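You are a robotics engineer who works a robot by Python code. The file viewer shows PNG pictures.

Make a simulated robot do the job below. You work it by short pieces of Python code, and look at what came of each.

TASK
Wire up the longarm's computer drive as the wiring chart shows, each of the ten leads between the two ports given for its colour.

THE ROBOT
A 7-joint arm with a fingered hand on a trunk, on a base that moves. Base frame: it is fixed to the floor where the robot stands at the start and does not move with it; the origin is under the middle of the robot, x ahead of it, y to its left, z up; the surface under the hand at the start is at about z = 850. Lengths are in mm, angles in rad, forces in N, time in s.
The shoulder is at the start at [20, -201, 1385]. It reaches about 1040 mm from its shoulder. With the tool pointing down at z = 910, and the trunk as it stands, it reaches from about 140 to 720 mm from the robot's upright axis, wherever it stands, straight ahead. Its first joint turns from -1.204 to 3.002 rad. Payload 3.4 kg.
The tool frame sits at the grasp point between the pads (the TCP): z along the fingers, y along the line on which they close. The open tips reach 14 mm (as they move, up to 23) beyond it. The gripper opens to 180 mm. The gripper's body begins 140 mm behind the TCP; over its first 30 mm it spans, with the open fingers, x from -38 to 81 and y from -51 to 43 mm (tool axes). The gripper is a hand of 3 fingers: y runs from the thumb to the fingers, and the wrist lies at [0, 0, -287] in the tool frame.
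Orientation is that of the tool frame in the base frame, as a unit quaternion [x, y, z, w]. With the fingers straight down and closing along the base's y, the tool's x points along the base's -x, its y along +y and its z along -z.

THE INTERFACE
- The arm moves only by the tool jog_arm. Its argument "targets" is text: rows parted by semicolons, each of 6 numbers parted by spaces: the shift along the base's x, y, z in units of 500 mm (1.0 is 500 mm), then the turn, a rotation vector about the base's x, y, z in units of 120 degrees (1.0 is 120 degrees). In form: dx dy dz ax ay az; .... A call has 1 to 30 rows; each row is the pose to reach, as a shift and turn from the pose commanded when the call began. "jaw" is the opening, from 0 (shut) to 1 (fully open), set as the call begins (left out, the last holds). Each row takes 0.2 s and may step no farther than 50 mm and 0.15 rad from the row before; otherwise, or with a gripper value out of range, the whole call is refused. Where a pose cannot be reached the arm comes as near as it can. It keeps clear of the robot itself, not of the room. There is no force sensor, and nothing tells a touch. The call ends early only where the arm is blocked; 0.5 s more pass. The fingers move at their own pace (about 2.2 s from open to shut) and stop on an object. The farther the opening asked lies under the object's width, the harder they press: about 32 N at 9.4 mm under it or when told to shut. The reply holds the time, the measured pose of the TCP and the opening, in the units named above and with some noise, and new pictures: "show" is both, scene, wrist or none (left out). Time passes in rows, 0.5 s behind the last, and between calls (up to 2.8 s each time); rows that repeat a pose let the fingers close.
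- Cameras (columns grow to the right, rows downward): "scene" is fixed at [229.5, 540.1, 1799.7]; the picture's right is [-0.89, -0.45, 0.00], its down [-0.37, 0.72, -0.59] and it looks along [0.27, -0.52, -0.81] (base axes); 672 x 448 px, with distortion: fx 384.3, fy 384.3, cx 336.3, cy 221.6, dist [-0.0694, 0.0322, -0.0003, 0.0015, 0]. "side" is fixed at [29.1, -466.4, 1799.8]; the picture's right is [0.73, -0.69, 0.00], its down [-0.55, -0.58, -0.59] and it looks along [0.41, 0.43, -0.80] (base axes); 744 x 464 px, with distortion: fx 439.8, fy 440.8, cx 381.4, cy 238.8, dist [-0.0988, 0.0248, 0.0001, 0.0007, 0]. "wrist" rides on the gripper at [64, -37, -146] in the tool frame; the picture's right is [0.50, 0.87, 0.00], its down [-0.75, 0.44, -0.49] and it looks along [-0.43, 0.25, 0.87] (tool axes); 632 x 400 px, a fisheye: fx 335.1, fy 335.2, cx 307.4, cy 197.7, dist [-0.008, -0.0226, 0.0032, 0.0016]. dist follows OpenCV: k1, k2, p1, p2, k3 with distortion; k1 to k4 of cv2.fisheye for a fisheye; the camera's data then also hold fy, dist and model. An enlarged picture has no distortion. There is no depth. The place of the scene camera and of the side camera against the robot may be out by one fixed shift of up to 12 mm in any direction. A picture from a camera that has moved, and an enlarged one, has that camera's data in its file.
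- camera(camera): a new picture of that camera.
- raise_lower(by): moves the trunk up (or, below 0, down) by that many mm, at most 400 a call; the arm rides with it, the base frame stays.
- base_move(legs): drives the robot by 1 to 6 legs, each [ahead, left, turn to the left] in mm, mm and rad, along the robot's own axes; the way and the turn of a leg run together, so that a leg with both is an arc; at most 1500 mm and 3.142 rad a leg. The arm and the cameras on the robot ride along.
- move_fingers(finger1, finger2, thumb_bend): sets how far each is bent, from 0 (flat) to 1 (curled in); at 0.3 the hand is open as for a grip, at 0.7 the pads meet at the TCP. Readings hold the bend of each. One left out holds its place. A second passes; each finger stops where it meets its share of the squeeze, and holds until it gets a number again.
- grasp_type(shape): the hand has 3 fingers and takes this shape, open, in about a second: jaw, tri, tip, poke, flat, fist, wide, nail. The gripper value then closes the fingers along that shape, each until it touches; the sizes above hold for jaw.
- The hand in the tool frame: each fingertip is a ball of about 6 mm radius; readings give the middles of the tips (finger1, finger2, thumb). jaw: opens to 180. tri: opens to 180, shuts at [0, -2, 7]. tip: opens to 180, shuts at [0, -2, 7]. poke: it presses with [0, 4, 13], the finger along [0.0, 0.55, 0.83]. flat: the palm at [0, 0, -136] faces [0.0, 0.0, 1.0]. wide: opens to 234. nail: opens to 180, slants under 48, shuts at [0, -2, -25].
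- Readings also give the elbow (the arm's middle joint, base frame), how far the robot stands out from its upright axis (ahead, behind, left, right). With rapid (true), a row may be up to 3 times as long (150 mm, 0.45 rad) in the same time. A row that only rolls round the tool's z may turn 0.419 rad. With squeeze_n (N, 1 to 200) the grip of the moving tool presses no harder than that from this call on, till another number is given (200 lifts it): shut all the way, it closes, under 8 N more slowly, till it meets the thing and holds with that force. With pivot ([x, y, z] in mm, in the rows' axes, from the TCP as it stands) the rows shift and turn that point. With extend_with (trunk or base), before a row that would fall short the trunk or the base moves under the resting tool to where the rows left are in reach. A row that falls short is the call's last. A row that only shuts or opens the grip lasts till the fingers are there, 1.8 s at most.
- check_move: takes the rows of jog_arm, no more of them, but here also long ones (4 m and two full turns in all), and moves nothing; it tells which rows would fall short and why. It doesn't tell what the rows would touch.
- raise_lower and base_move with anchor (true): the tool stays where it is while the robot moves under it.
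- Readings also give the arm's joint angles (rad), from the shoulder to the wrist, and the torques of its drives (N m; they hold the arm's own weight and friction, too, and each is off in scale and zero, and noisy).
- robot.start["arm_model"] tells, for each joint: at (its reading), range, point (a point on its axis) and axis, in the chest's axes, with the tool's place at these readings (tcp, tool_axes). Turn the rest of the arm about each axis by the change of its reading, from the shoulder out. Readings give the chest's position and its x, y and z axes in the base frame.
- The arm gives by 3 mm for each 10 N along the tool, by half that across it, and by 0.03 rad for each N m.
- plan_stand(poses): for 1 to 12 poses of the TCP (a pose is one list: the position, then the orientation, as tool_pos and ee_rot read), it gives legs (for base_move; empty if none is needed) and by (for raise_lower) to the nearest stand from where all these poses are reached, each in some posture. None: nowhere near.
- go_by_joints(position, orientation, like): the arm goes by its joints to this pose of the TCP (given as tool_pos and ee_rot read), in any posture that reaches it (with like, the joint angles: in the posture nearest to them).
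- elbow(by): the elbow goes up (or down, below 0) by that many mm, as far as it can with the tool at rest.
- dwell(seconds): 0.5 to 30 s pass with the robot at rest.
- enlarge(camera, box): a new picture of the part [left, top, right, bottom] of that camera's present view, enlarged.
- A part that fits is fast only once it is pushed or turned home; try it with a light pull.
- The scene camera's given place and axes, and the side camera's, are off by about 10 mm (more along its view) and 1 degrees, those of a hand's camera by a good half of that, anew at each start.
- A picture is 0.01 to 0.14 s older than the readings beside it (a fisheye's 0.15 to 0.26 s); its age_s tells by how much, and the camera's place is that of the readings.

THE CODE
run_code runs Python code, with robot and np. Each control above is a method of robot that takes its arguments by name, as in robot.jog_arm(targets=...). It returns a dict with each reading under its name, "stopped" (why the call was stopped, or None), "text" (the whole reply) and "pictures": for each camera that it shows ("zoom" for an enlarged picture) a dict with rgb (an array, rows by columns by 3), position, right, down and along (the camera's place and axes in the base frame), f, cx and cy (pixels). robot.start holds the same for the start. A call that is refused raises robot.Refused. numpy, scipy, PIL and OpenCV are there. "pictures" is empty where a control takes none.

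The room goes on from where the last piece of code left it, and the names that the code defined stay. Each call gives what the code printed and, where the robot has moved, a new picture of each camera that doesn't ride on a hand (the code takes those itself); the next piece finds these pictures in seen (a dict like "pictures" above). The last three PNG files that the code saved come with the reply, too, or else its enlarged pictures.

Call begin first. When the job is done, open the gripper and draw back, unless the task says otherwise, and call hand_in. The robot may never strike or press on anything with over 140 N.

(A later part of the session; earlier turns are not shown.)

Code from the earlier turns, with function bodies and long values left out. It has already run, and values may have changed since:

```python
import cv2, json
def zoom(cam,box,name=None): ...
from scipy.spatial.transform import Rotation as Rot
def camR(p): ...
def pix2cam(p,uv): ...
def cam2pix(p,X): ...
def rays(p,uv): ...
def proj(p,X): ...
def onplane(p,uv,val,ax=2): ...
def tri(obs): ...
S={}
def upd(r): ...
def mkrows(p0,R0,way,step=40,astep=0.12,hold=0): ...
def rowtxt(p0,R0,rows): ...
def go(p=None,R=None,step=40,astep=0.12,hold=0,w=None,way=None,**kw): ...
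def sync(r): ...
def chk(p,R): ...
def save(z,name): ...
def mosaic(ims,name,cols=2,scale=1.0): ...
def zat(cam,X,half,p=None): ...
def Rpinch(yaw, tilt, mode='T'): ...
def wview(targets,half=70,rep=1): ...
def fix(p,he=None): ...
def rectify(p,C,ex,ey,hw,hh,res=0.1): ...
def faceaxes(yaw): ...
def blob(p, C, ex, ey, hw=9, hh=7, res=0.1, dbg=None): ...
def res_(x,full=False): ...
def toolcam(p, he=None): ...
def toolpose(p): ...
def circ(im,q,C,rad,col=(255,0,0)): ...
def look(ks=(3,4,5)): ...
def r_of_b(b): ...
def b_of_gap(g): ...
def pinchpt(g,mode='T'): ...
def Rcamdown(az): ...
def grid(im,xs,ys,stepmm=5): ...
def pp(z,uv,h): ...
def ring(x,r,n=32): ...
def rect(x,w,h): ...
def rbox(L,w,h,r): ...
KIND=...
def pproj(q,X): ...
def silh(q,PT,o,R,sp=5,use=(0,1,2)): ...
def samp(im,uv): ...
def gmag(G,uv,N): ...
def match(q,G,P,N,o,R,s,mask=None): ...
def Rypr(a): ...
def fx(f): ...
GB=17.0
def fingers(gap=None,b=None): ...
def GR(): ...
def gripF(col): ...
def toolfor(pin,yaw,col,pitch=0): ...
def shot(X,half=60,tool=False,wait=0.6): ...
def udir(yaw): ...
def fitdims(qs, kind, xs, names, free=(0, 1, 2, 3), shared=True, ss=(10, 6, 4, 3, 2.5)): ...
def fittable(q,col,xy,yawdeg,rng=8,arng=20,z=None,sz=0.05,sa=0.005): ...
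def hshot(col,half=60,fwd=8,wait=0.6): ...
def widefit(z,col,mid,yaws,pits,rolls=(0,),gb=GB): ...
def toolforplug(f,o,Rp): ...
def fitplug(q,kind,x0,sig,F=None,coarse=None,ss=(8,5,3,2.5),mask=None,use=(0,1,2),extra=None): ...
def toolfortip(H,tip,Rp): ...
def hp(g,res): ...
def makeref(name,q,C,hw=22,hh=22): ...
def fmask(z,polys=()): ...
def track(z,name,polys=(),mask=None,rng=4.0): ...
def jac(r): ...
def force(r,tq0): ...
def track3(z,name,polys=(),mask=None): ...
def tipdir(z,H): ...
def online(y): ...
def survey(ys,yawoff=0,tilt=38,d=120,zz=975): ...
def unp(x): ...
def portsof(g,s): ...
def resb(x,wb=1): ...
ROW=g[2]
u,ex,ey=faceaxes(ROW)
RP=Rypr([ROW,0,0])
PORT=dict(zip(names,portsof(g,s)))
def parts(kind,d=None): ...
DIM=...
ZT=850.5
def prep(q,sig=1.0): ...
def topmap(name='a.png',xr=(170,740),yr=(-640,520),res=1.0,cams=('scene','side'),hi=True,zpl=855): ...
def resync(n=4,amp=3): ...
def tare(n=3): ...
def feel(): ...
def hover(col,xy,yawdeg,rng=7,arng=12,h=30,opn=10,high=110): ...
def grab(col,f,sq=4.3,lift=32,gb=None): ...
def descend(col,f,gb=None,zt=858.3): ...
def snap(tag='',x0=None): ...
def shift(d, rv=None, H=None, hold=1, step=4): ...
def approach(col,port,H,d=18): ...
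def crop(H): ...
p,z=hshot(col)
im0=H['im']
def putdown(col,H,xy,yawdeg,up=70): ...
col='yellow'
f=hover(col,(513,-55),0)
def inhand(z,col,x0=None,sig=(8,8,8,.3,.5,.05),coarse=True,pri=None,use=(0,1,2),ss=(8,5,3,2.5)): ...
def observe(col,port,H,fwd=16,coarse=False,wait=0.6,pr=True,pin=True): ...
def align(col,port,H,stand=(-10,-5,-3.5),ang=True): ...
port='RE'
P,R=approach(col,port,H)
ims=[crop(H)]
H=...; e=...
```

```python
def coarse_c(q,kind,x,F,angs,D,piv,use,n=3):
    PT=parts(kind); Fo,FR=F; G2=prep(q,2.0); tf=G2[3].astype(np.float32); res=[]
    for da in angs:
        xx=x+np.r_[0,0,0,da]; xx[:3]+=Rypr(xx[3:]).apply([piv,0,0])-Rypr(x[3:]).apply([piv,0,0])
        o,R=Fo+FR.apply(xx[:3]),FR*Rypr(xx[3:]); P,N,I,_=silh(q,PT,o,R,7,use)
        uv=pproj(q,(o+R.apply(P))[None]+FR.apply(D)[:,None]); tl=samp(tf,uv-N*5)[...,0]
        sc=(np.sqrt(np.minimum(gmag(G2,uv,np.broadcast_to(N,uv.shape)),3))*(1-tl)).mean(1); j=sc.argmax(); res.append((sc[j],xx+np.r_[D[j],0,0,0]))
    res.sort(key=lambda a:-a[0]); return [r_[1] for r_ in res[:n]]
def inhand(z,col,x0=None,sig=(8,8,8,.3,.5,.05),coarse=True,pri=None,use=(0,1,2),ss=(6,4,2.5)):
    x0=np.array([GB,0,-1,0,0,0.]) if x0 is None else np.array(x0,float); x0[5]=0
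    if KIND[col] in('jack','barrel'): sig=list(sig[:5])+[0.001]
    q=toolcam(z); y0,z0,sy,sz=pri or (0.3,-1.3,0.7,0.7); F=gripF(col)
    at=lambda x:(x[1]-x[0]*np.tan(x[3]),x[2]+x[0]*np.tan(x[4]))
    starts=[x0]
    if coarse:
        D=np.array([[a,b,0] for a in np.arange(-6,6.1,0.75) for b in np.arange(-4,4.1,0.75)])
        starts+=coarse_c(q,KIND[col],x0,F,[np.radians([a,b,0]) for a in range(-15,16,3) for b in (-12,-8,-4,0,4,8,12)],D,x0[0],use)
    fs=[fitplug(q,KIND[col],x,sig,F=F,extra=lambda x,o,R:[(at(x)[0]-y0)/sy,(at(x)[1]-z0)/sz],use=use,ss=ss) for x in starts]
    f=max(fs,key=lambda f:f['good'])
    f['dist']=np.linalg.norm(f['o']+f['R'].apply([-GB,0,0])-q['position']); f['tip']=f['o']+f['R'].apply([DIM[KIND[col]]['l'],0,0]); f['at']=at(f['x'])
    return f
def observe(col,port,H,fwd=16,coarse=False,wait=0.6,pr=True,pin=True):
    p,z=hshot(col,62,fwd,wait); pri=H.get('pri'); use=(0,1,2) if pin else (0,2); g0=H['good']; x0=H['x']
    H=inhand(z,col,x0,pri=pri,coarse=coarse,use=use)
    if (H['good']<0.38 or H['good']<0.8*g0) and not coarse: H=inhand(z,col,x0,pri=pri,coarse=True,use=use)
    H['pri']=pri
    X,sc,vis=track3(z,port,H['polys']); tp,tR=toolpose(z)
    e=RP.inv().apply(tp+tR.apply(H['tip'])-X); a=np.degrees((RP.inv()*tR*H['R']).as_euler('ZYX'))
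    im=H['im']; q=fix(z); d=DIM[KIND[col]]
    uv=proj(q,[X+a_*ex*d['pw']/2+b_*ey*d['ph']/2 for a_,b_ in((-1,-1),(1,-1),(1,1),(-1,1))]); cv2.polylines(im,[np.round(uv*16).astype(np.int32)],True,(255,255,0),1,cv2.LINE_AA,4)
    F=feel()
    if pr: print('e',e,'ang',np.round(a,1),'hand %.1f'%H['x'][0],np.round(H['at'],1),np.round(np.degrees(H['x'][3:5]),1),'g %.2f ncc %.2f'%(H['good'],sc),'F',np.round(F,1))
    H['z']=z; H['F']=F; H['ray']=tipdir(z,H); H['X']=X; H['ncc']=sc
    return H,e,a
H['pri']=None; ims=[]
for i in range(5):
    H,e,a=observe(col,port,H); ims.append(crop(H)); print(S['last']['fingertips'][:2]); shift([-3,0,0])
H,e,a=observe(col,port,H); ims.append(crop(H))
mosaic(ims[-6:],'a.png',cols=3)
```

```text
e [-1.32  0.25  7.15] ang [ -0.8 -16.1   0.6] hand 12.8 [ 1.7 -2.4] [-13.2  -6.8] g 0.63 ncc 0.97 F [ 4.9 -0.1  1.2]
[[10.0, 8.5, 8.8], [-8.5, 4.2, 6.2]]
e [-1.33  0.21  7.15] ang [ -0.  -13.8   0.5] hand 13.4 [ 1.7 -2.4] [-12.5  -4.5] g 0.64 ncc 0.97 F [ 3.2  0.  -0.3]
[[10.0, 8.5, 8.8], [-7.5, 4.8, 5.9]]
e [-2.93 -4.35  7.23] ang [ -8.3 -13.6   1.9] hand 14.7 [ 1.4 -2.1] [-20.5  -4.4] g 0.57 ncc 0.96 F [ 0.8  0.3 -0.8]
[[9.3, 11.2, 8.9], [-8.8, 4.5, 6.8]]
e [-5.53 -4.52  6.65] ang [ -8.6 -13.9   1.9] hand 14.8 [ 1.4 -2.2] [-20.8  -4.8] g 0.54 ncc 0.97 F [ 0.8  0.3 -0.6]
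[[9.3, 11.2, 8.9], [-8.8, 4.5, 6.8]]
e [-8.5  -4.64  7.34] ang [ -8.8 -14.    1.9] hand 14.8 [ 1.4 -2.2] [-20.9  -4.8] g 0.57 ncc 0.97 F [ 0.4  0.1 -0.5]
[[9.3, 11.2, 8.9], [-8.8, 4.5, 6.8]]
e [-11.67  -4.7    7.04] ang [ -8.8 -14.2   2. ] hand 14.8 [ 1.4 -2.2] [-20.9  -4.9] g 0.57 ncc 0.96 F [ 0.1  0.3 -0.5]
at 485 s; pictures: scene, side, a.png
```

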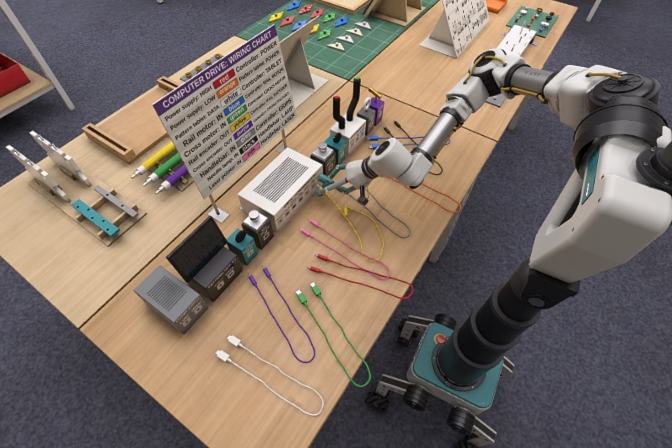

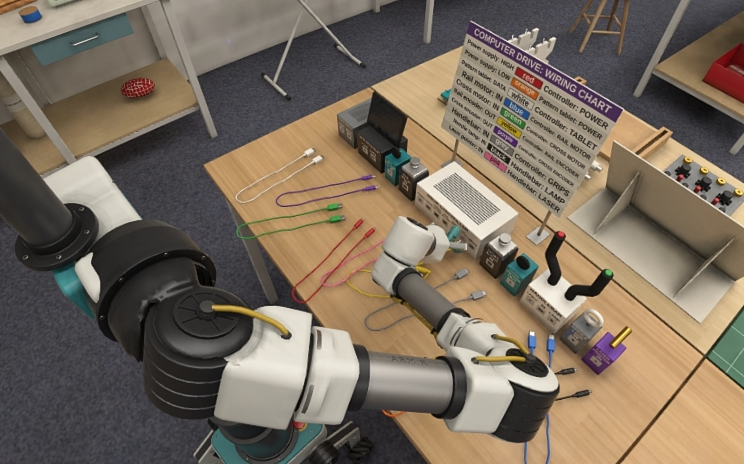

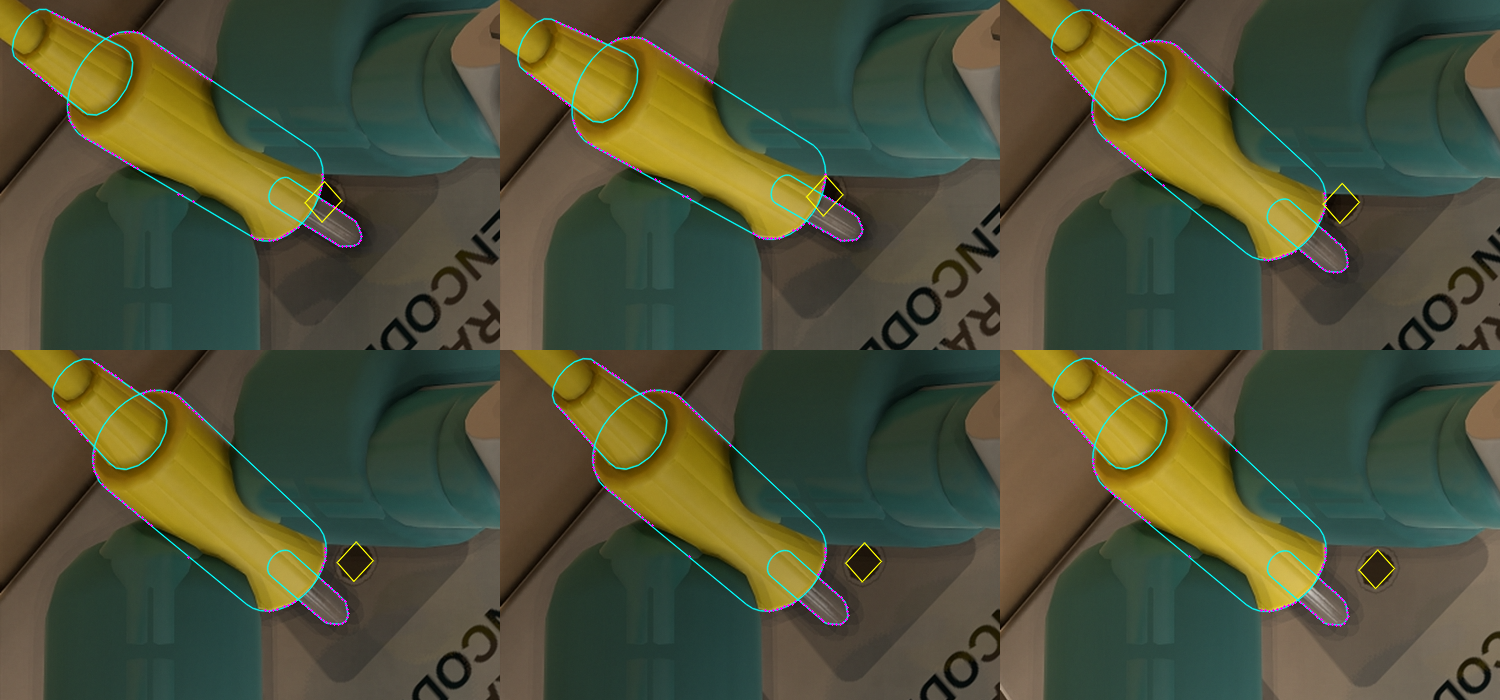

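```python
shift([-25,0,0],step=8)
putdown(col,H,(590,-110),-6,up=30)
p,z=shot([580,-110,856]); f=fittable(fix(z),col,(590,-110),-6,rng=10,arng=24); print(fx(f)); ims=[f['im']]
assert f['good']>0.5
descend(col,f,zt=858.2); tare(2)
snap('open'); fingers(gap=6.0); H=snap('closed')
for dz in (4,28):
    go(S['p']+[0,0,dz],step=4,hold=1); H=snap(dz,H['x'])
mosaic(ims,'a.png',cols=3,scale=0.7)
```

```text
[ 593.07 -115.02  856.45] ypr [-17.62   0.03   0.01] good 0.52 rms 0.50
open [14.71  0.66 -1.83] ypr [ 0.42  8.18 -0.  ] good 0.93 rms 0.48 dist 171.8 [[17.8, 9.7, 9.0], [-18.1, 9.8, 7.1]] [0.64, 0.64, 1.0] [ 0.3  0.2 -0.3]
closed [13.18 -1.64 -4.54] ypr [-16.61  10.74  -0.  ] good 0.29 rms 0.48 dist 171.7 [[12.1, 11.4, 9.3], [-7.4, 3.2, 5.4]] [0.65, 0.7, 1.0] [-0.3  0.4 -2. ]
4 [ 6.16 -6.61 -3.2 ] ypr [-49.33  18.76  -0.  ] good 0.10 rms 0.54 dist 167.4 [[12.0, 12.8, 8.9], [-4.3, 1.2, 5.2]] [0.65, 0.71, 1.0] [0.1 0.1 0.2]
28 [ 9.13 -6.57 -0.56] ypr [-48.85   4.58   0.  ] good 0.58 rms 0.51 dist 169.7 [[12.0, 12.8, 8.9], [-4.3, 1.2, 5.2]] [0.65, 0.71, 1.0] [0.2 0.2 0.3]
at 503 s; pictures: scene, side, a.png
```

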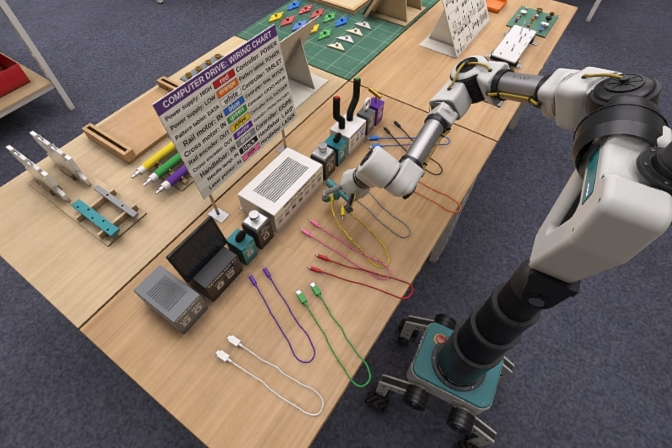

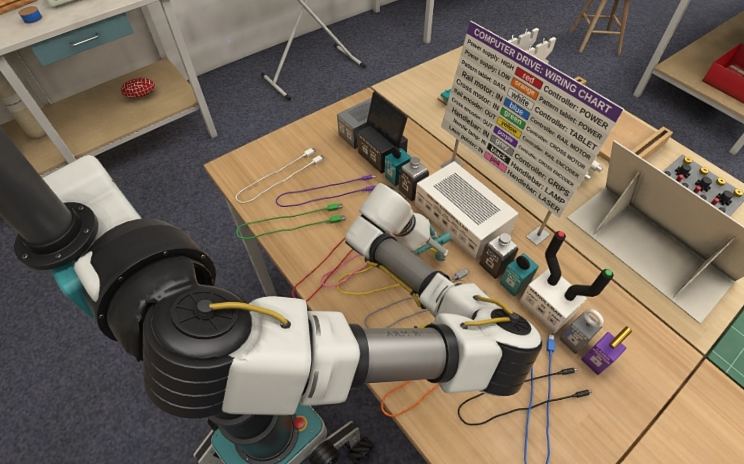

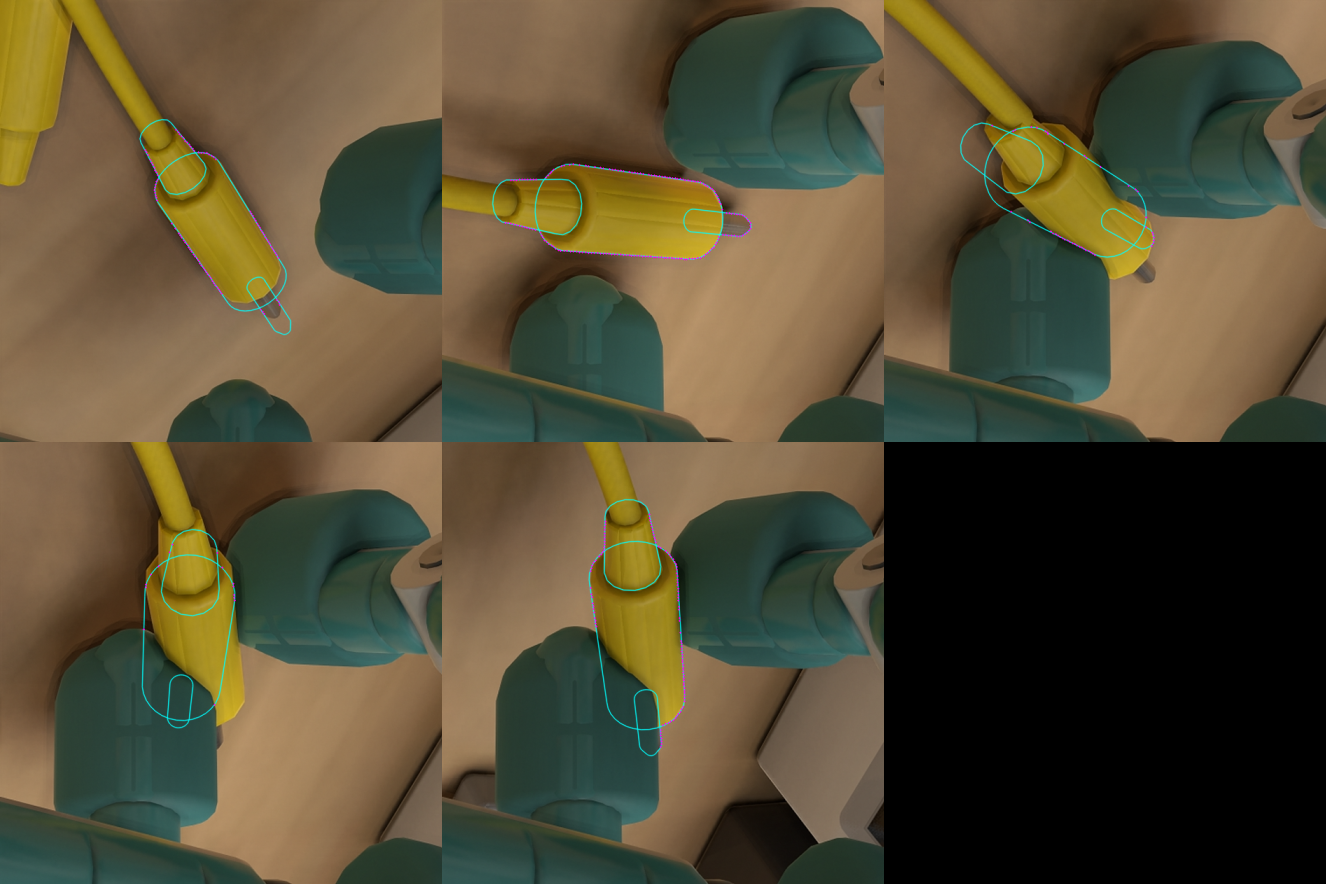

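```python
def putdown(col,H,xy,yawdeg,up=70,flat=True):
    Hn=dict(H); x=H['x'].copy(); x[5]=0; Hn['R']=gripF(col)[1]*Rypr(x[3:])
    P,R=toolforplug(Hn,[xy[0],xy[1],ZT+6],Rypr([np.radians(yawdeg),0,0]))
    T=np.array(S['last']['fingertips'][:2]); zb=(P+R.apply(T))[:,2].min(); P=P+[0,0,857.5-zb]
    go(np.r_[P[:2],max(S['p'][2],P[2]+15)],R,step=15,astep=0.08); go(P,R,step=6,hold=1)
    fingers(gap=DIM[KIND[col]]['w']+12); go(P+[0,0,up],step=15)
go(S['p']+[-20,0,10])
putdown(col,H,(565,-100),-30,up=60)
go(hold=1,squeeze_n=14)
f=hover(col,(565,-100),-30,rng=14,arng=28,h=40,high=70); ims=[f['im'],f['full']]
mosaic(ims,'a.png')
```

```text
hover [ 550.04 -114.97  856.45] ypr [-48.53   0.     0.  ] good 0.16 rms 0.47 sync [-0.36 -0.28  0.42] elbow [327.9, -362.0, 1207.4]
at 518 s; pictures: scene, side, a.png
```

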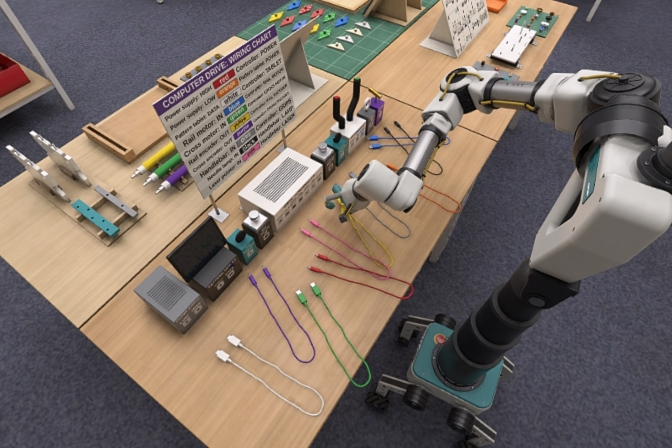

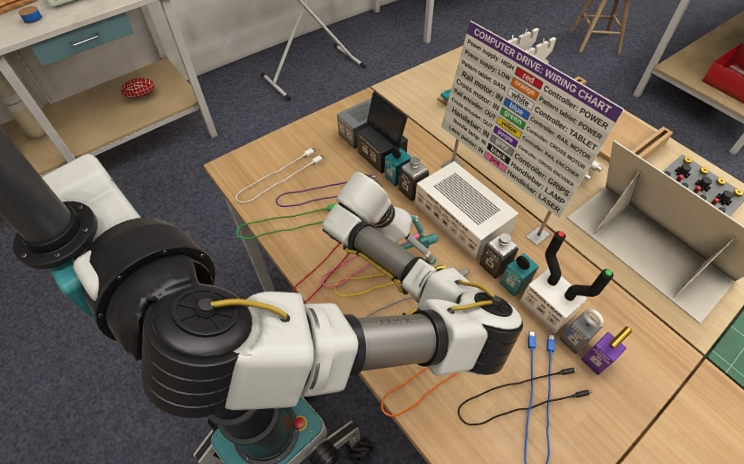

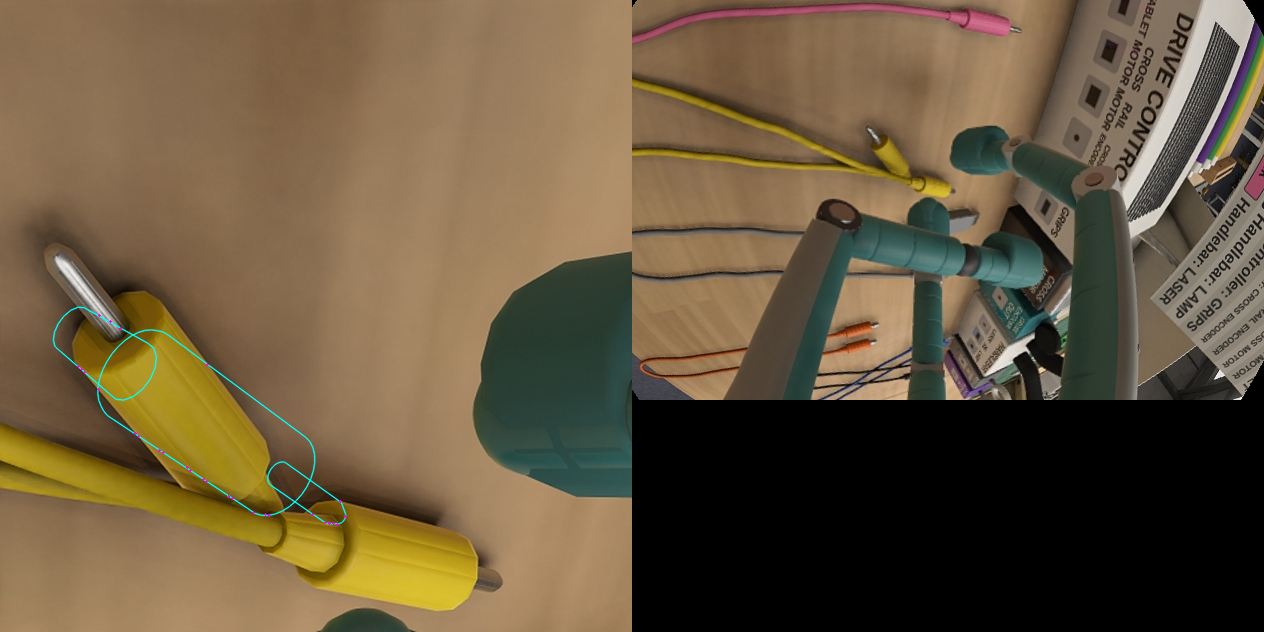

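```python
def wmap(c,hw=130,hh=130,name=None,res=0.4,zpl=856,tiles=True):
    # top-down map about c from the wrist camera as it stands (x up, y left)
    p=robot.camera(camera='wrist')['pictures']['wrist']; q=fix(p)
    xs=np.arange(c[0]+hh,c[0]-hh,-res); ys=np.arange(c[1]+hw,c[1]-hw,-res); X=np.stack(np.broadcast_arrays(xs[:,None],ys[None,:],float(zpl)),-1)
    uv=proj(q,X.reshape(-1,3)).reshape(*X.shape[:2],2).astype(np.float32); im=cv2.remap(p['rgb'],uv[...,0],uv[...,1],cv2.INTER_CUBIC)
    z=zat('wrist',[c[0],c[1],zpl],120,q); u2=pproj(fix(z),X).astype(np.float32); h,w=z['rgb'].shape[:2]
    m=(u2[...,0]>2)&(u2[...,1]>2)&(u2[...,0]<w-3)&(u2[...,1]<h-3); im[m]=cv2.remap(z['rgb'],u2[...,0],u2[...,1],cv2.INTER_LINEAR)[m]
    for v in range(-1000,1000,20):
        i=int(round((xs[0]-v)/res)); j=int(round((ys[0]-v)/res))
        if 0<=i<im.shape[0]: cv2.putText(im,str(v),(2,i+4),0,0.38,(255,255,255),1)
        if 0<=j<im.shape[1]: cv2.putText(im,str(v),(j-14,11),0,0.38,(255,255,255),1)
        for v2 in range(-1000,1000,20):
            j=int(round((ys[0]-v2)/res))
            if 0<i<im.shape[0]-1 and 0<j<im.shape[1]-1: im[i-1:i+2,j]=255; im[i,j-1:j+2]=255
    if name: save(im,name)
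    return im
def overview(c,name='a.png',hw=130,hh=130,zt=1000):
    if S['p'][2]<zt-20: go(np.r_[S['p'][:2],zt-20])
    R=Rpinch(ROW,np.radians(5),'T'); go([c[0]-55,c[1]-75,zt],R); fingers(b=0.35); robot.dwell(seconds=0.8)
    return wmap(c,hw,hh,name)
overview((545,-130))
```

```text
at 522 s; pictures: scene, side, a.png
```

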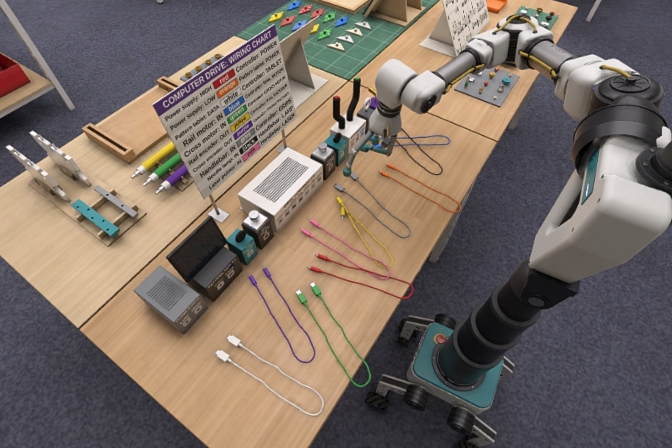

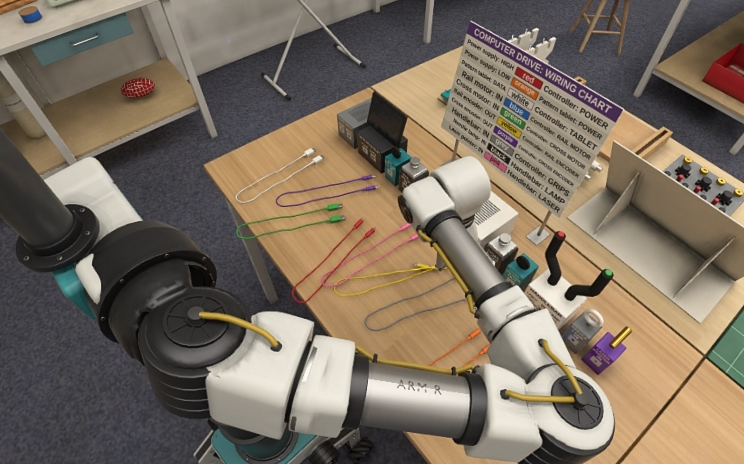

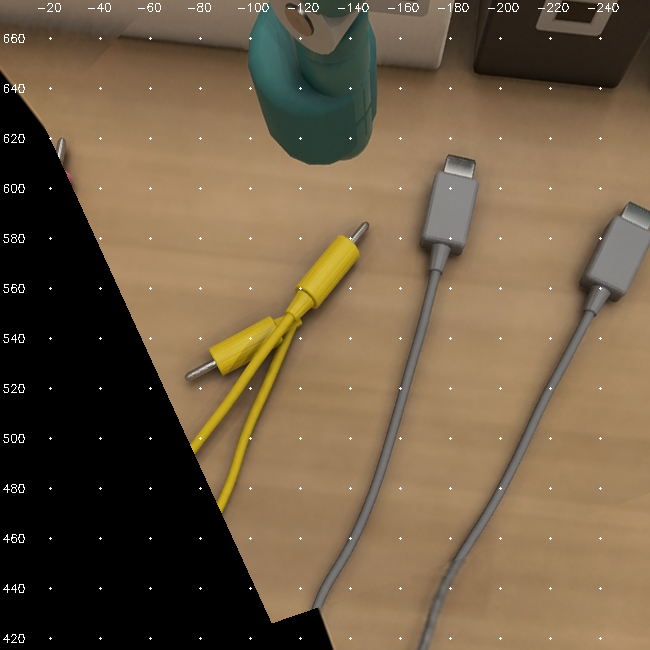

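```python
def fittable(q,col,xy,yawdeg,rng=8,arng=20,z=None,pitch=None):
    k=KIND[col]; g=np.arange(-rng,rng+.1,1.0); D=np.array([[a,b,0] for a in g for b in g]); F=(np.zeros(3),Rot.identity())
    x0=np.array([xy[0],xy[1],z or ZT+6,np.radians(yawdeg),0,0]); pits=[0] if pitch is None else pitch
    st=coarse_c(q,k,x0,F,[np.radians([a,b,0]) for a in np.arange(-arng,arng+.1,4) for b in pits],D,0,(0,1,2),n=3)
    fs=[fitplug(q,k,x,[20,20,0.05,1,0.005 if pitch is None else 0.2,0.005],ss=(6,4,2.5)) for x in st]
    return max(fs,key=lambda f:f['good'])
def hover(col,xy,yawdeg,rng=7,arng=12,h=30,opn=10,high=110,pitch=None):
    yaw=np.radians(yawdeg); o=np.array([xy[0],xy[1],ZT+6])
    P,R=toolfor(o-GB*udir(yaw)+[0,0,high],yaw,col); t=chk(P,R)
    if not t.startswith('every'): print(t); raise Exception('reach')
    if S['p'][2]<P[2]-15: go(np.r_[S['p'][:2],P[2]])
    go(P,R); fingers(gap=DIM[KIND[col]]['w']+opn)
    P,R=toolfor(o-GB*udir(yaw)+[0,0,h],yaw,col); go(P,R,step=20,hold=1); d=resync()
    p,z=shot(o-10*udir(yaw)); f=fittable(fix(z),col,xy,yawdeg,rng=rng,arng=arng,pitch=pitch); print('hover',fx(f),'sync',d,'elbow',S['last']['elbow'])
    f['full']=p; f['pitch']=pitch; return f
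def descend(col,f,gb=None,zt=858.0):
    gb=gb or GB; yaw=f['x'][3]; pin=f['o']+f['R'].apply([-gb,0,0]); zt=max(zt,pin[2]+0.3); pin[2]=zt+9
    P,R=toolfor(pin+[0,0,14],yaw,col); go(P,R,step=8); P=P-[0,0,14]; go(P,R,step=8,hold=1)
    p,z=hshot(col); f0=fittable(fix(z),col,f['o'][:2],np.degrees(yaw),rng=3,arng=4,z=f['o'][2],pitch=None if f.get('pitch') is None else [np.degrees(f['x'][4])])
    if f0['good']>0.35:
        tp,tR=toolpose(z); d=f0['o']+f0['R'].apply([-gb,0,0])-(tp+tR.apply(gripF(col)[0])); d[2]=0
        if np.linalg.norm(d)<5: P=P+0.7*d
    go(P+[0,0,-9],R,step=5,hold=1)
def snap(tag='',x0=None):
    p,z=hshot(col); h=inhand(z,col,x0); print(tag,fx(h),np.round(h['at'],1),S['last']['fingertips'][:2],S['last']['bend'][:2],np.round(feel(),1)); ims.append(h['im']); return h
f=hover(col,(576,-139),-40,pitch=[0,5,10,15]); ims=[f['im']]
assert f['good']>0.5
descend(col,f); tare(2)
H=snap('open'); fingers(gap=6.0); H=snap('closed',H['x'])
for dz in (4,28):
    go(S['p']+[0,0,dz],step=4,hold=1); H=snap(dz,H['x'])
mosaic(ims,'a.png',cols=3,scale=0.7)
```

```text
hover [ 576.36 -140.75  856.51] ypr [-37.04  10.38   0.01] good 0.89 rms 0.42 sync [ 0.12 -0.39 -0.27] elbow [327.3, -364.5, 1205.0]
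open [17.45  0.33 -3.3 ] ypr [ 0.54  9.7  -0.  ] good 0.98 rms 0.43 [ 0.2 -0.3] [[17.7, 10.6, 6.8], [-18.2, 10.0, 8.2]] [0.64, 0.64] [ 0.2 -0.1 -0.1]
closed [15.43  0.25 -3.21] ypr [ 1.26  9.7  -0.  ] good 0.67 rms 0.45 [-0.1 -0.6] [[9.6, 3.6, 7.1], [-10.2, 4.8, 7.0]] [0.68, 0.68] [-0.1 -0.2 -0.1]
4 [15.45  0.25 -3.02] ypr [ 1.32  8.93 -0.  ] good 0.71 rms 0.46 [-0.1 -0.6] [[9.6, 3.6, 7.1], [-10.2, 4.8, 7.0]] [0.68, 0.68] [ 0.1 -0.2  0.1]
28 [15.71  0.26 -2.94] ypr [ 1.64  8.29 -0.  ] good 0.71 rms 0.42 [-0.2 -0.6] [[9.6, 3.6, 7.1], [-10.2, 4.8, 7.0]] [0.68, 0.68] [ 0.3 -0.2 -0.1]
at 540 s; pictures: scene, side, a.png
```

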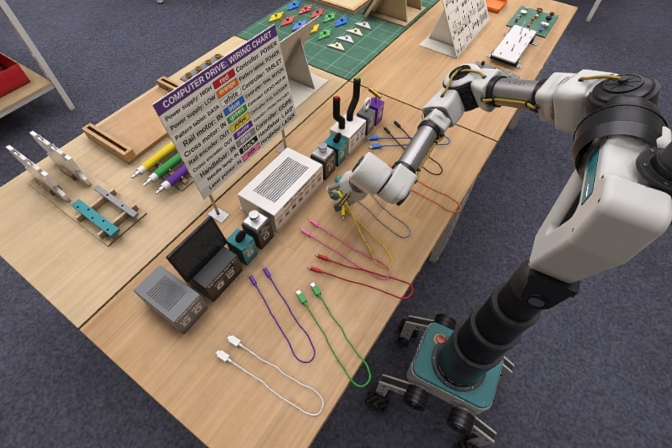

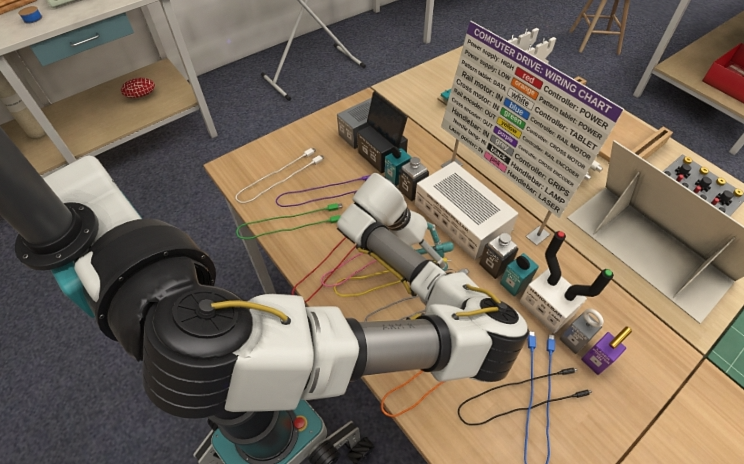

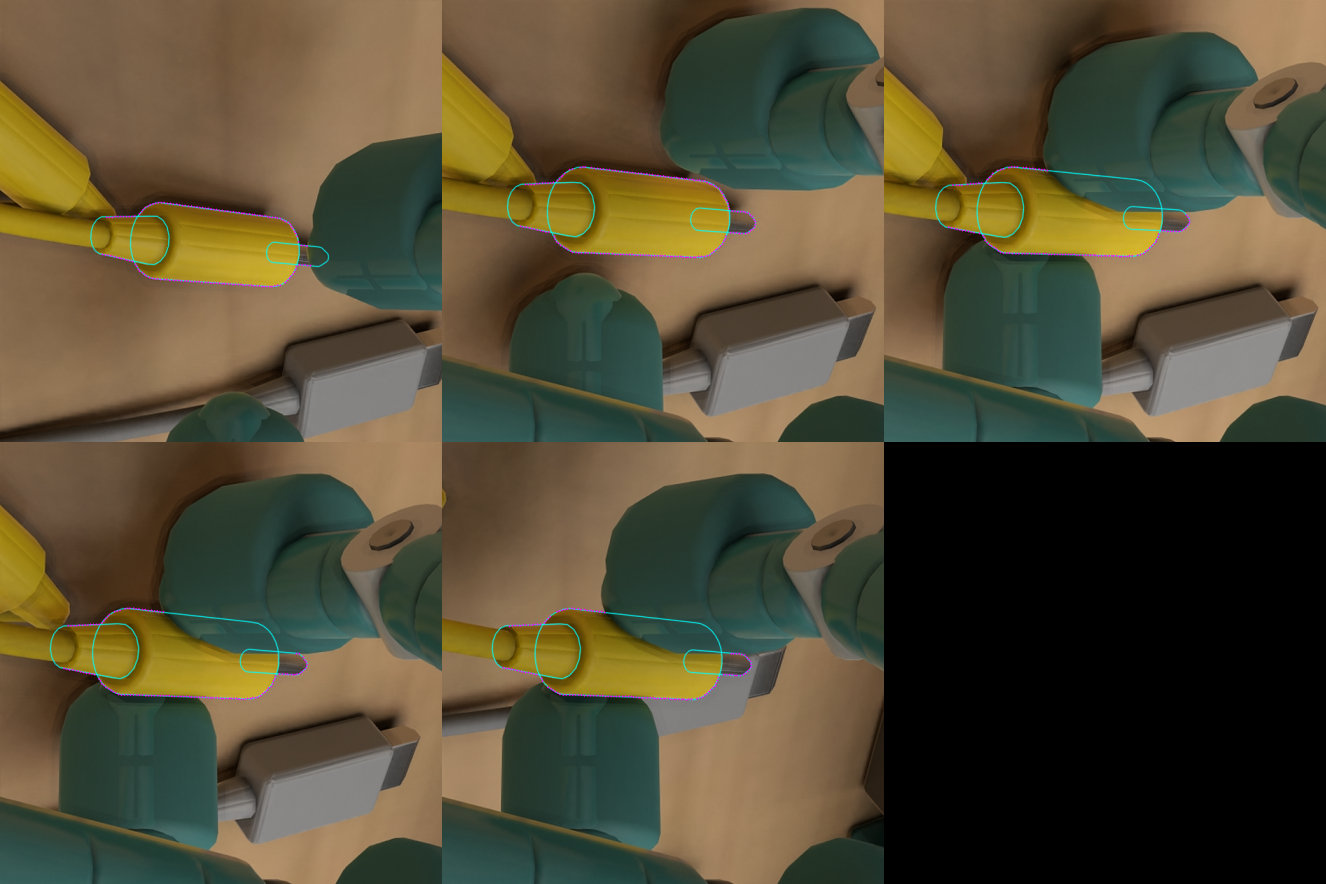

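```python
port='RE'; P,R=approach(col,port,H); go(P,R,step=12,astep=0.08,hold=1); tare(2)
H,e,a=align(col,port,H); ims=[crop(H)]; tare(3)
assert H['good']>0.45 and np.hypot(e[1],e[2])<1.2
for i in range(22):
    shift([1.0,0,0]); H,e,a=observe(col,port,H,pin=e[0]<-1.5); ims.append(crop(H))
    if H['F'][0]>5 or abs(a[0])>6: break
mosaic(ims[:1]+ims[3:][::max(1,(len(ims)-3)//4)][:4]+ims[-1:],'a.png',cols=3)
```

```text
e [-18.69   1.08   0.17] ang [-0.5 -0.1  0.1] hand 15.7 [-0.2 -0.6] [1.2 8.1] g 0.67 ncc 0.98 F [-0.4 -0.1  0.5]
e [-9.97 -0.53 -0.15] ang [-0.4 -0.2  0.1] hand 15.7 [-0.2 -0.6] [1.2 8.1] g 0.70 ncc 0.98 F [-0.3  0.   0.4]
e [-4.65  0.69 -0.2 ] ang [-0.4 -0.4  0.2] hand 15.7 [-0.2 -0.6] [1.3 8. ] g 0.68 ncc 0.95 F [-0.4 -0.   0.5]
e [-3.65 -0.17  0.46] ang [-0.4 -0.2  0.2] hand 15.7 [-0.2 -0.6] [1.2 8. ] g 0.70 ncc 0.95 F [0.2 0.  0.2]
e [-1.72 -0.47  0.15] ang [-0.4 -0.3  0.1] hand 15.7 [-0.2 -0.6] [1.3 8. ] g 0.70 ncc 0.96 F [ 0.2 -0.  -0.2]
e [-1.74 -0.47  0.08] ang [-0.4 -0.3  0.1] hand 15.7 [-0.2 -0.6] [1.3 7.9] g 0.73 ncc 0.96 F [ 0.7 -0.  -0.6]
e [-0.31  0.06 -0.28] ang [-0.6 -0.2  0.2] hand 15.7 [-0.2 -0.6] [1.2 8.1] g 0.70 ncc 0.97 F [ 0.3 -0.1 -0.3]
e [0.62 0.18 0.2 ] ang [-0.5 -0.3  0.2] hand 15.7 [-0.2 -0.6] [1.2 8. ] g 0.66 ncc 0.98 F [ 0.4 -0.1 -0.3]
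e [ 1.93 -0.3   0.31] ang [-0.3  0.1  0.1] hand 15.6 [-0.1 -0.6] [1.4 8.4] g 0.67 ncc 0.97 F [ 1.6  0.1 -1.2]
e [ 2.24 -0.06  0.02] ang [-0.1  0.1  0.1] hand 15.5 [-0.1 -0.6] [1.6 8.4] g 0.68 ncc 0.98 F [ 0.7  0.1 -0.2]
e [ 2.4  -0.05  0.06] ang [-0.2 -0.2  0. ] hand 15.3 [-0.1 -0.6] [1.5 8.1] g 0.67 ncc 0.97 F [ 1.  -0.3 -0.2]
e [3.08 0.01 0.13] ang [-0.2  1.   0.2] hand 14.5 [ 0.1 -0.6] [1.5 9.3] g 0.68 ncc 0.98 F [ 2.1 -0.1 -0.1]
e [3.21 0.06 0.13] ang [-0.9  0.7  0.2] hand 14.0 [ 0.1 -0.6] [0.7 9. ] g 0.68 ncc 0.96 F [2.6 0.2 0.3]
e [3.42 0.13 0.25] ang [-0.4  0.3  0.1] hand 13.3 [ 0.2 -0.6] [1.2 8.6] g 0.70 ncc 0.97 F [3.3 0.1 0.3]
e [3.55 0.17 0.28] ang [-1.1  0.   0.2] hand 13.1 [ 0.2 -0.6] [0.5 8.3] g 0.68 ncc 0.97 F [3.1 0.  0.9]
e [3.91 0.08 0.18] ang [-0.9 -0.4  0.2] hand 12.7 [ 0.2 -0.6] [0.8 7.8] g 0.70 ncc 0.97 F [ 4.4 -0.   0.2]
e [4.24 0.11 0.2 ] ang [-0.9 -1.2  0.1] hand 11.9 [ 0.2 -0.6] [0.9 7. ] g 0.69 ncc 0.97 F [5.4 0.4 0.1]
at 564 s; pictures: scene, side, a.png
```

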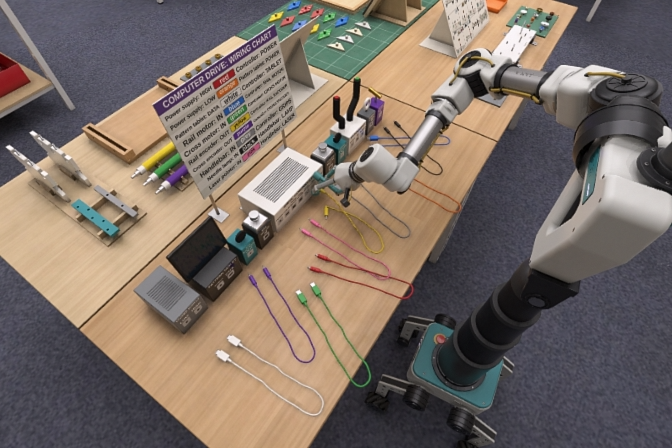

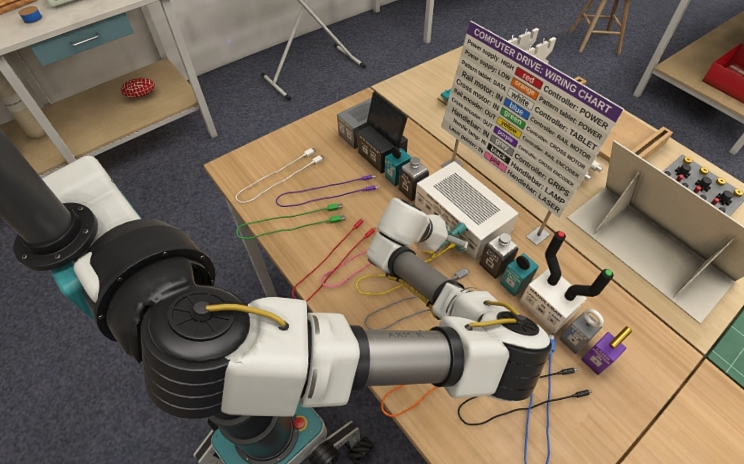

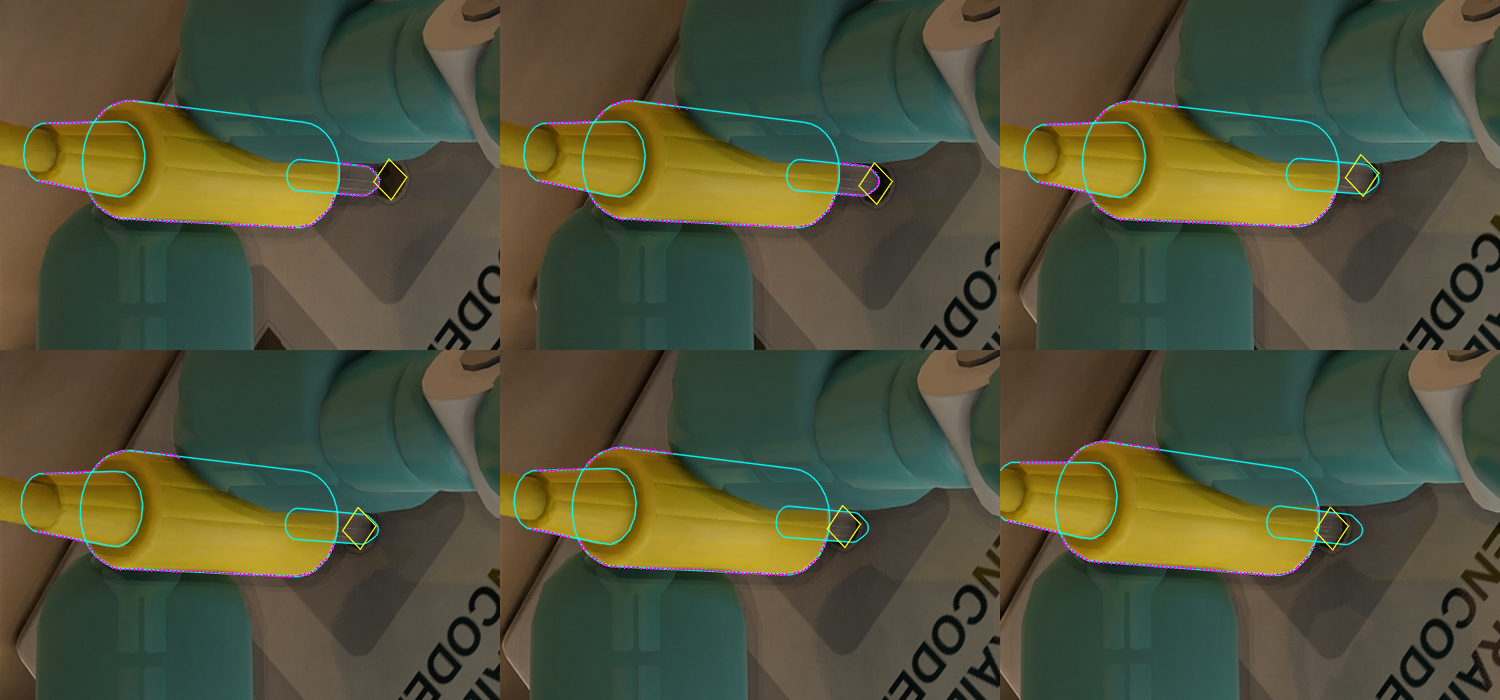

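```python
ims=[]
for i in range(16):
    shift([1.2,0,0]); H,e,a=observe(col,port,H,pin=False); ims.append(crop(H)); print('    ',S['last']['fingertips'][:2])
    if H['F'][0]>13 or abs(a[0])>6 or abs(a[1])>8 or H['x'][0]<7.5: break
mosaic(ims[::max(1,len(ims)//5)][:5]+ims[-1:],'a.png',cols=3)
```

```text
e [6.38 0.16 0.3 ] ang [-0.4  0.4  0. ] hand 12.0 [ 0.3 -0.6] [1.3 8.7] g 0.70 ncc 0.95 F [ 3.7  0.1 -0.2]
     [[9.6, 1.5, 5.8], [-9.8, 3.1, 5.9]]
e [6.6  0.12 0.25] ang [-0.6 -0.5  0.1] hand 11.9 [ 0.2 -0.6] [1.1 7.7] g 0.68 ncc 0.96 F [3.9 0.2 0.1]
     [[9.6, 1.5, 5.8], [-9.8, 3.1, 5.9]]
e [6.99 0.22 0.33] ang [-0.3 -0.   0.2] hand 11.3 [ 0.3 -0.6] [1.4 8.1] g 0.70 ncc 0.97 F [5.1 0.1 0.3]
     [[9.6, 1.5, 5.8], [-9.8, 3.1, 5.9]]
e [7.49 0.01 0.13] ang [-0.7 -0.6  0.1] hand 10.7 [ 0.1 -0.6] [1.1 7.6] g 0.71 ncc 0.97 F [4.7 0.4 1.1]
     [[9.6, 1.5, 5.8], [-9.8, 3.1, 5.9]]
off [-3.01  1.05 -0.27] [0. 0. 0.]
e [ 7.62 -0.05  0.07] ang [-1.2 -1.1  0.2] hand 10.1 [-0.2 -0.6] [0.6 7.1] g 0.69 ncc 0.97 F [5.5 0.6 0.3]
     [[9.6, 1.5, 5.8], [-9.8, 3.1, 5.9]]
e [ 8.39 -0.22 -0.13] ang [-0.2 -0.4  0.1] hand 9.0 [-0.4 -0.5] [1.5 7.8] g 0.63 ncc 0.95 F [5.  0.3 0.5]
     [[9.6, 1.5, 5.8], [-9.8, 3.1, 5.9]]
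e [ 8.39 -0.16 -0.12] ang [-0.8  0.2  0.3] hand 8.1 [-0.5 -0.5] [1.  8.4] g 0.61 ncc 0.95 F [4.6 0.5 1.9]
     [[9.0, 1.9, 5.3], [-9.8, 3.1, 5.9]]
e [ 8.87 -0.38 -0.35] ang [-0.1 -0.4  0.1] hand 7.0 [-0.7 -0.5] [1.6 7.7] g 0.52 ncc 0.97 F [5.  0.2 1. ]
     [[8.5, 1.2, 6.5], [-9.8, 3.1, 5.9]]
at 574 s; pictures: scene, side, a.png
```

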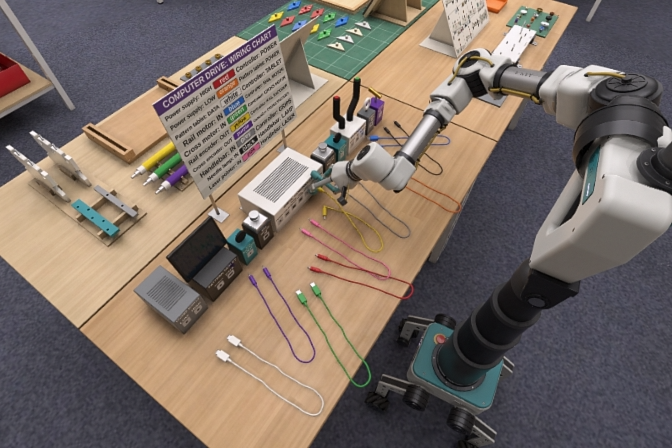

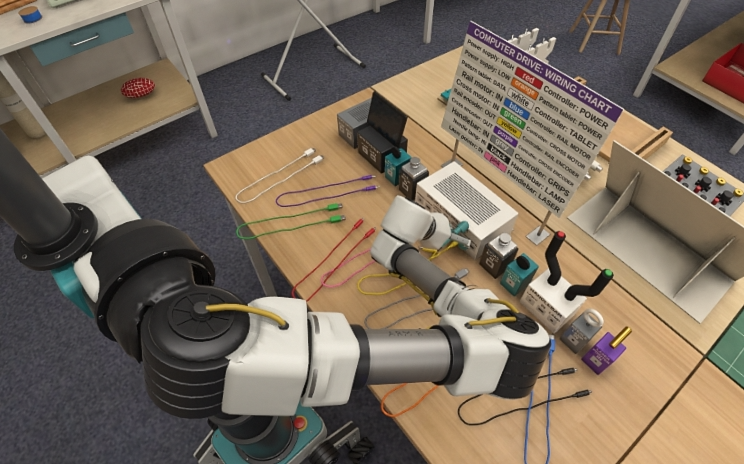

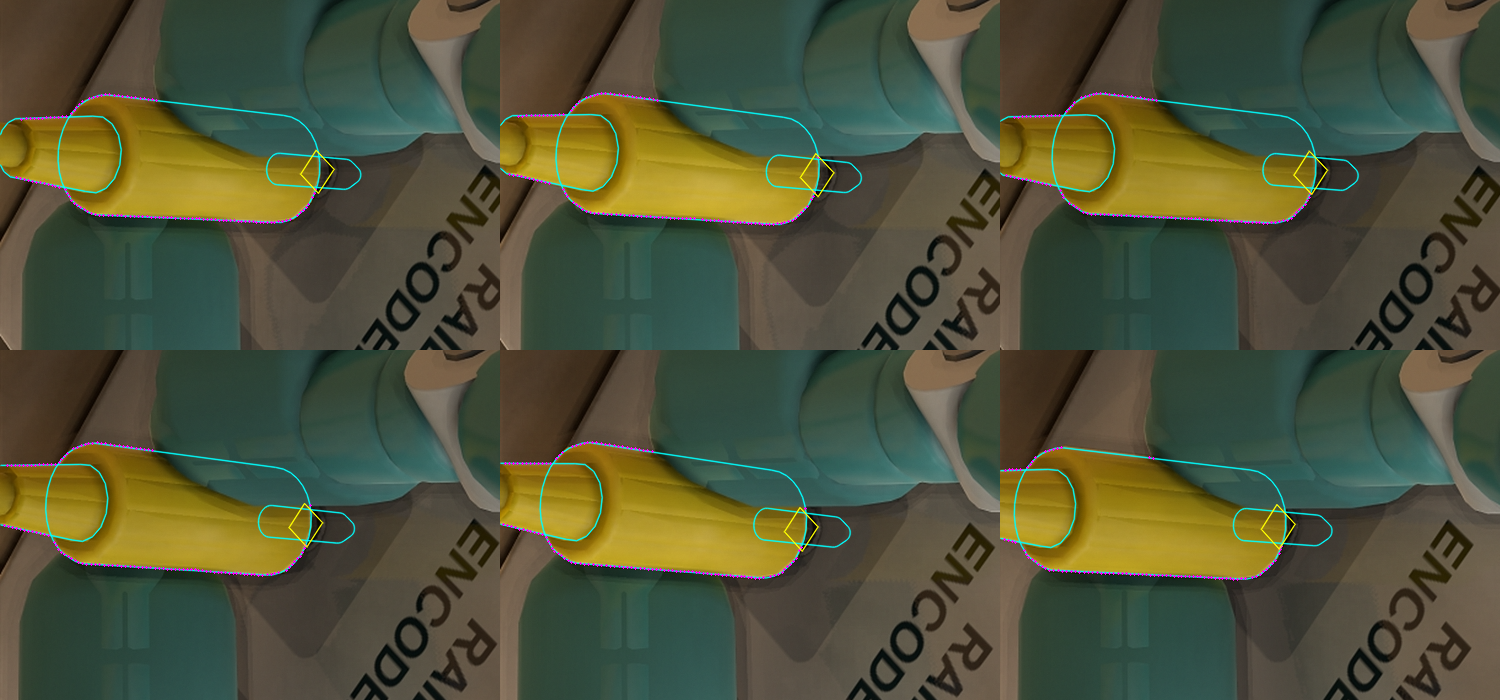

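```python
def relax(n=10):
    for i in range(n):
        F=feel()
        if F[0]<1.2: break
        shift([-min(2.5,max(1.0,F[0]*0.5)),0,0])
def observe2(col,port,half=62,fwd=None,d0=None,pr=True):
    # plug in the socket: fit only its depth and small angles, in the port's own frame
    fwd=16 if fwd is None else fwd
    p,z=hshot(col,half,fwd); q=fix(z); l=DIM[KIND[col]]['l']; d0=S.get('depth',6) if d0 is None else d0
    PT=parts(KIND[col]); polys=silh(q,PT,PORT[port]+u*(d0-l),RP)[3]
    X,sc,vis=track3(z,port,polys); F=(X,RP); x0=np.array([d0-l,0,0,0,0,0.])
    D=np.array([[a,0,0] for a in np.arange(-7,7.1,0.4)])
    st=coarse_c(q,KIND[col],x0,F,[np.radians([a,b,0]) for a in (-4,-2,0,2,4) for b in (-4,-2,0,2,4)],D,0,(0,2),n=2)
    fs=[fitplug(q,KIND[col],x,[10,0.1,0.1,.1,.1,.01],F=F,use=(0,2),ss=(5,3,2.5)) for x in st]; f=max(fs,key=lambda f:f['good'])
    f['depth']=f['x'][0]+l; S['depth']=f['depth']; tp,tR=toolpose(z); f['F']=feel()
    f['pin']=RP.inv().apply(tp+tR.apply(gripF(col)[0])-f['o']); f['ang']=np.degrees(f['x'][3:5])
    if pr: print('gap %.1f'%(-f['x'][0]),'ang',np.round(f['ang'],1),'pinch at',np.round(f['pin'],1),'g %.2f ncc %.2f'%(f['good'],sc),'F',np.round(f['F'],1),S['last']['fingertips'][:2])
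    return f
relax(); S['depth']=8.4; f=observe2(col,port); ims=[f['im']]
fingers(gap=18); f=observe2(col,port); ims.append(f['im'])
shift([-33-f['pin'][0],-f['pin'][1],-f['pin'][2]],step=6); tare(2); f=observe2(col,port,fwd=26); ims.append(f['im'])
shift([-33-f['pin'][0],-f['pin'][1],-f['pin'][2]])
fingers(gap=1.0); f=observe2(col,port,fwd=26); ims.append(f['im'])
mosaic(ims,'a.png',scale=0.8)
```

```text
gap 5.1 ang [0.9 1.5] pinch at [-9.4 -0.2 -0.1] g 0.63 ncc 0.97 F [ 1.3 -0.1 -0.1] [[9.4, 3.4, 7.5], [-10.3, 4.7, 6.7]]
gap 5.6 ang [0.2 0.6] pinch at [-9.1 -0.4  0.1] g 0.88 ncc 0.97 F [ 0.3 -0.  -0.5] [[15.4, 8.6, 6.7], [-15.6, 8.1, 7.8]]
gap 5.4 ang [0.2 0.4] pinch at [-32.8   0.5   0.7] g 0.76 ncc 0.98 F [-0.4 -0.1  0.4] [[15.4, 8.6, 6.7], [-15.6, 8.1, 7.8]]
gap 5.7 ang [-1.2  2. ] pinch at [-33.    0.   -0.5] g 0.45 ncc 0.94 F [ 0.4 -0.1 -0.2] [[7.5, 5.0, 8.1], [-8.6, 4.0, 8.6]]
at 582 s; pictures: scene, side, a.png
```

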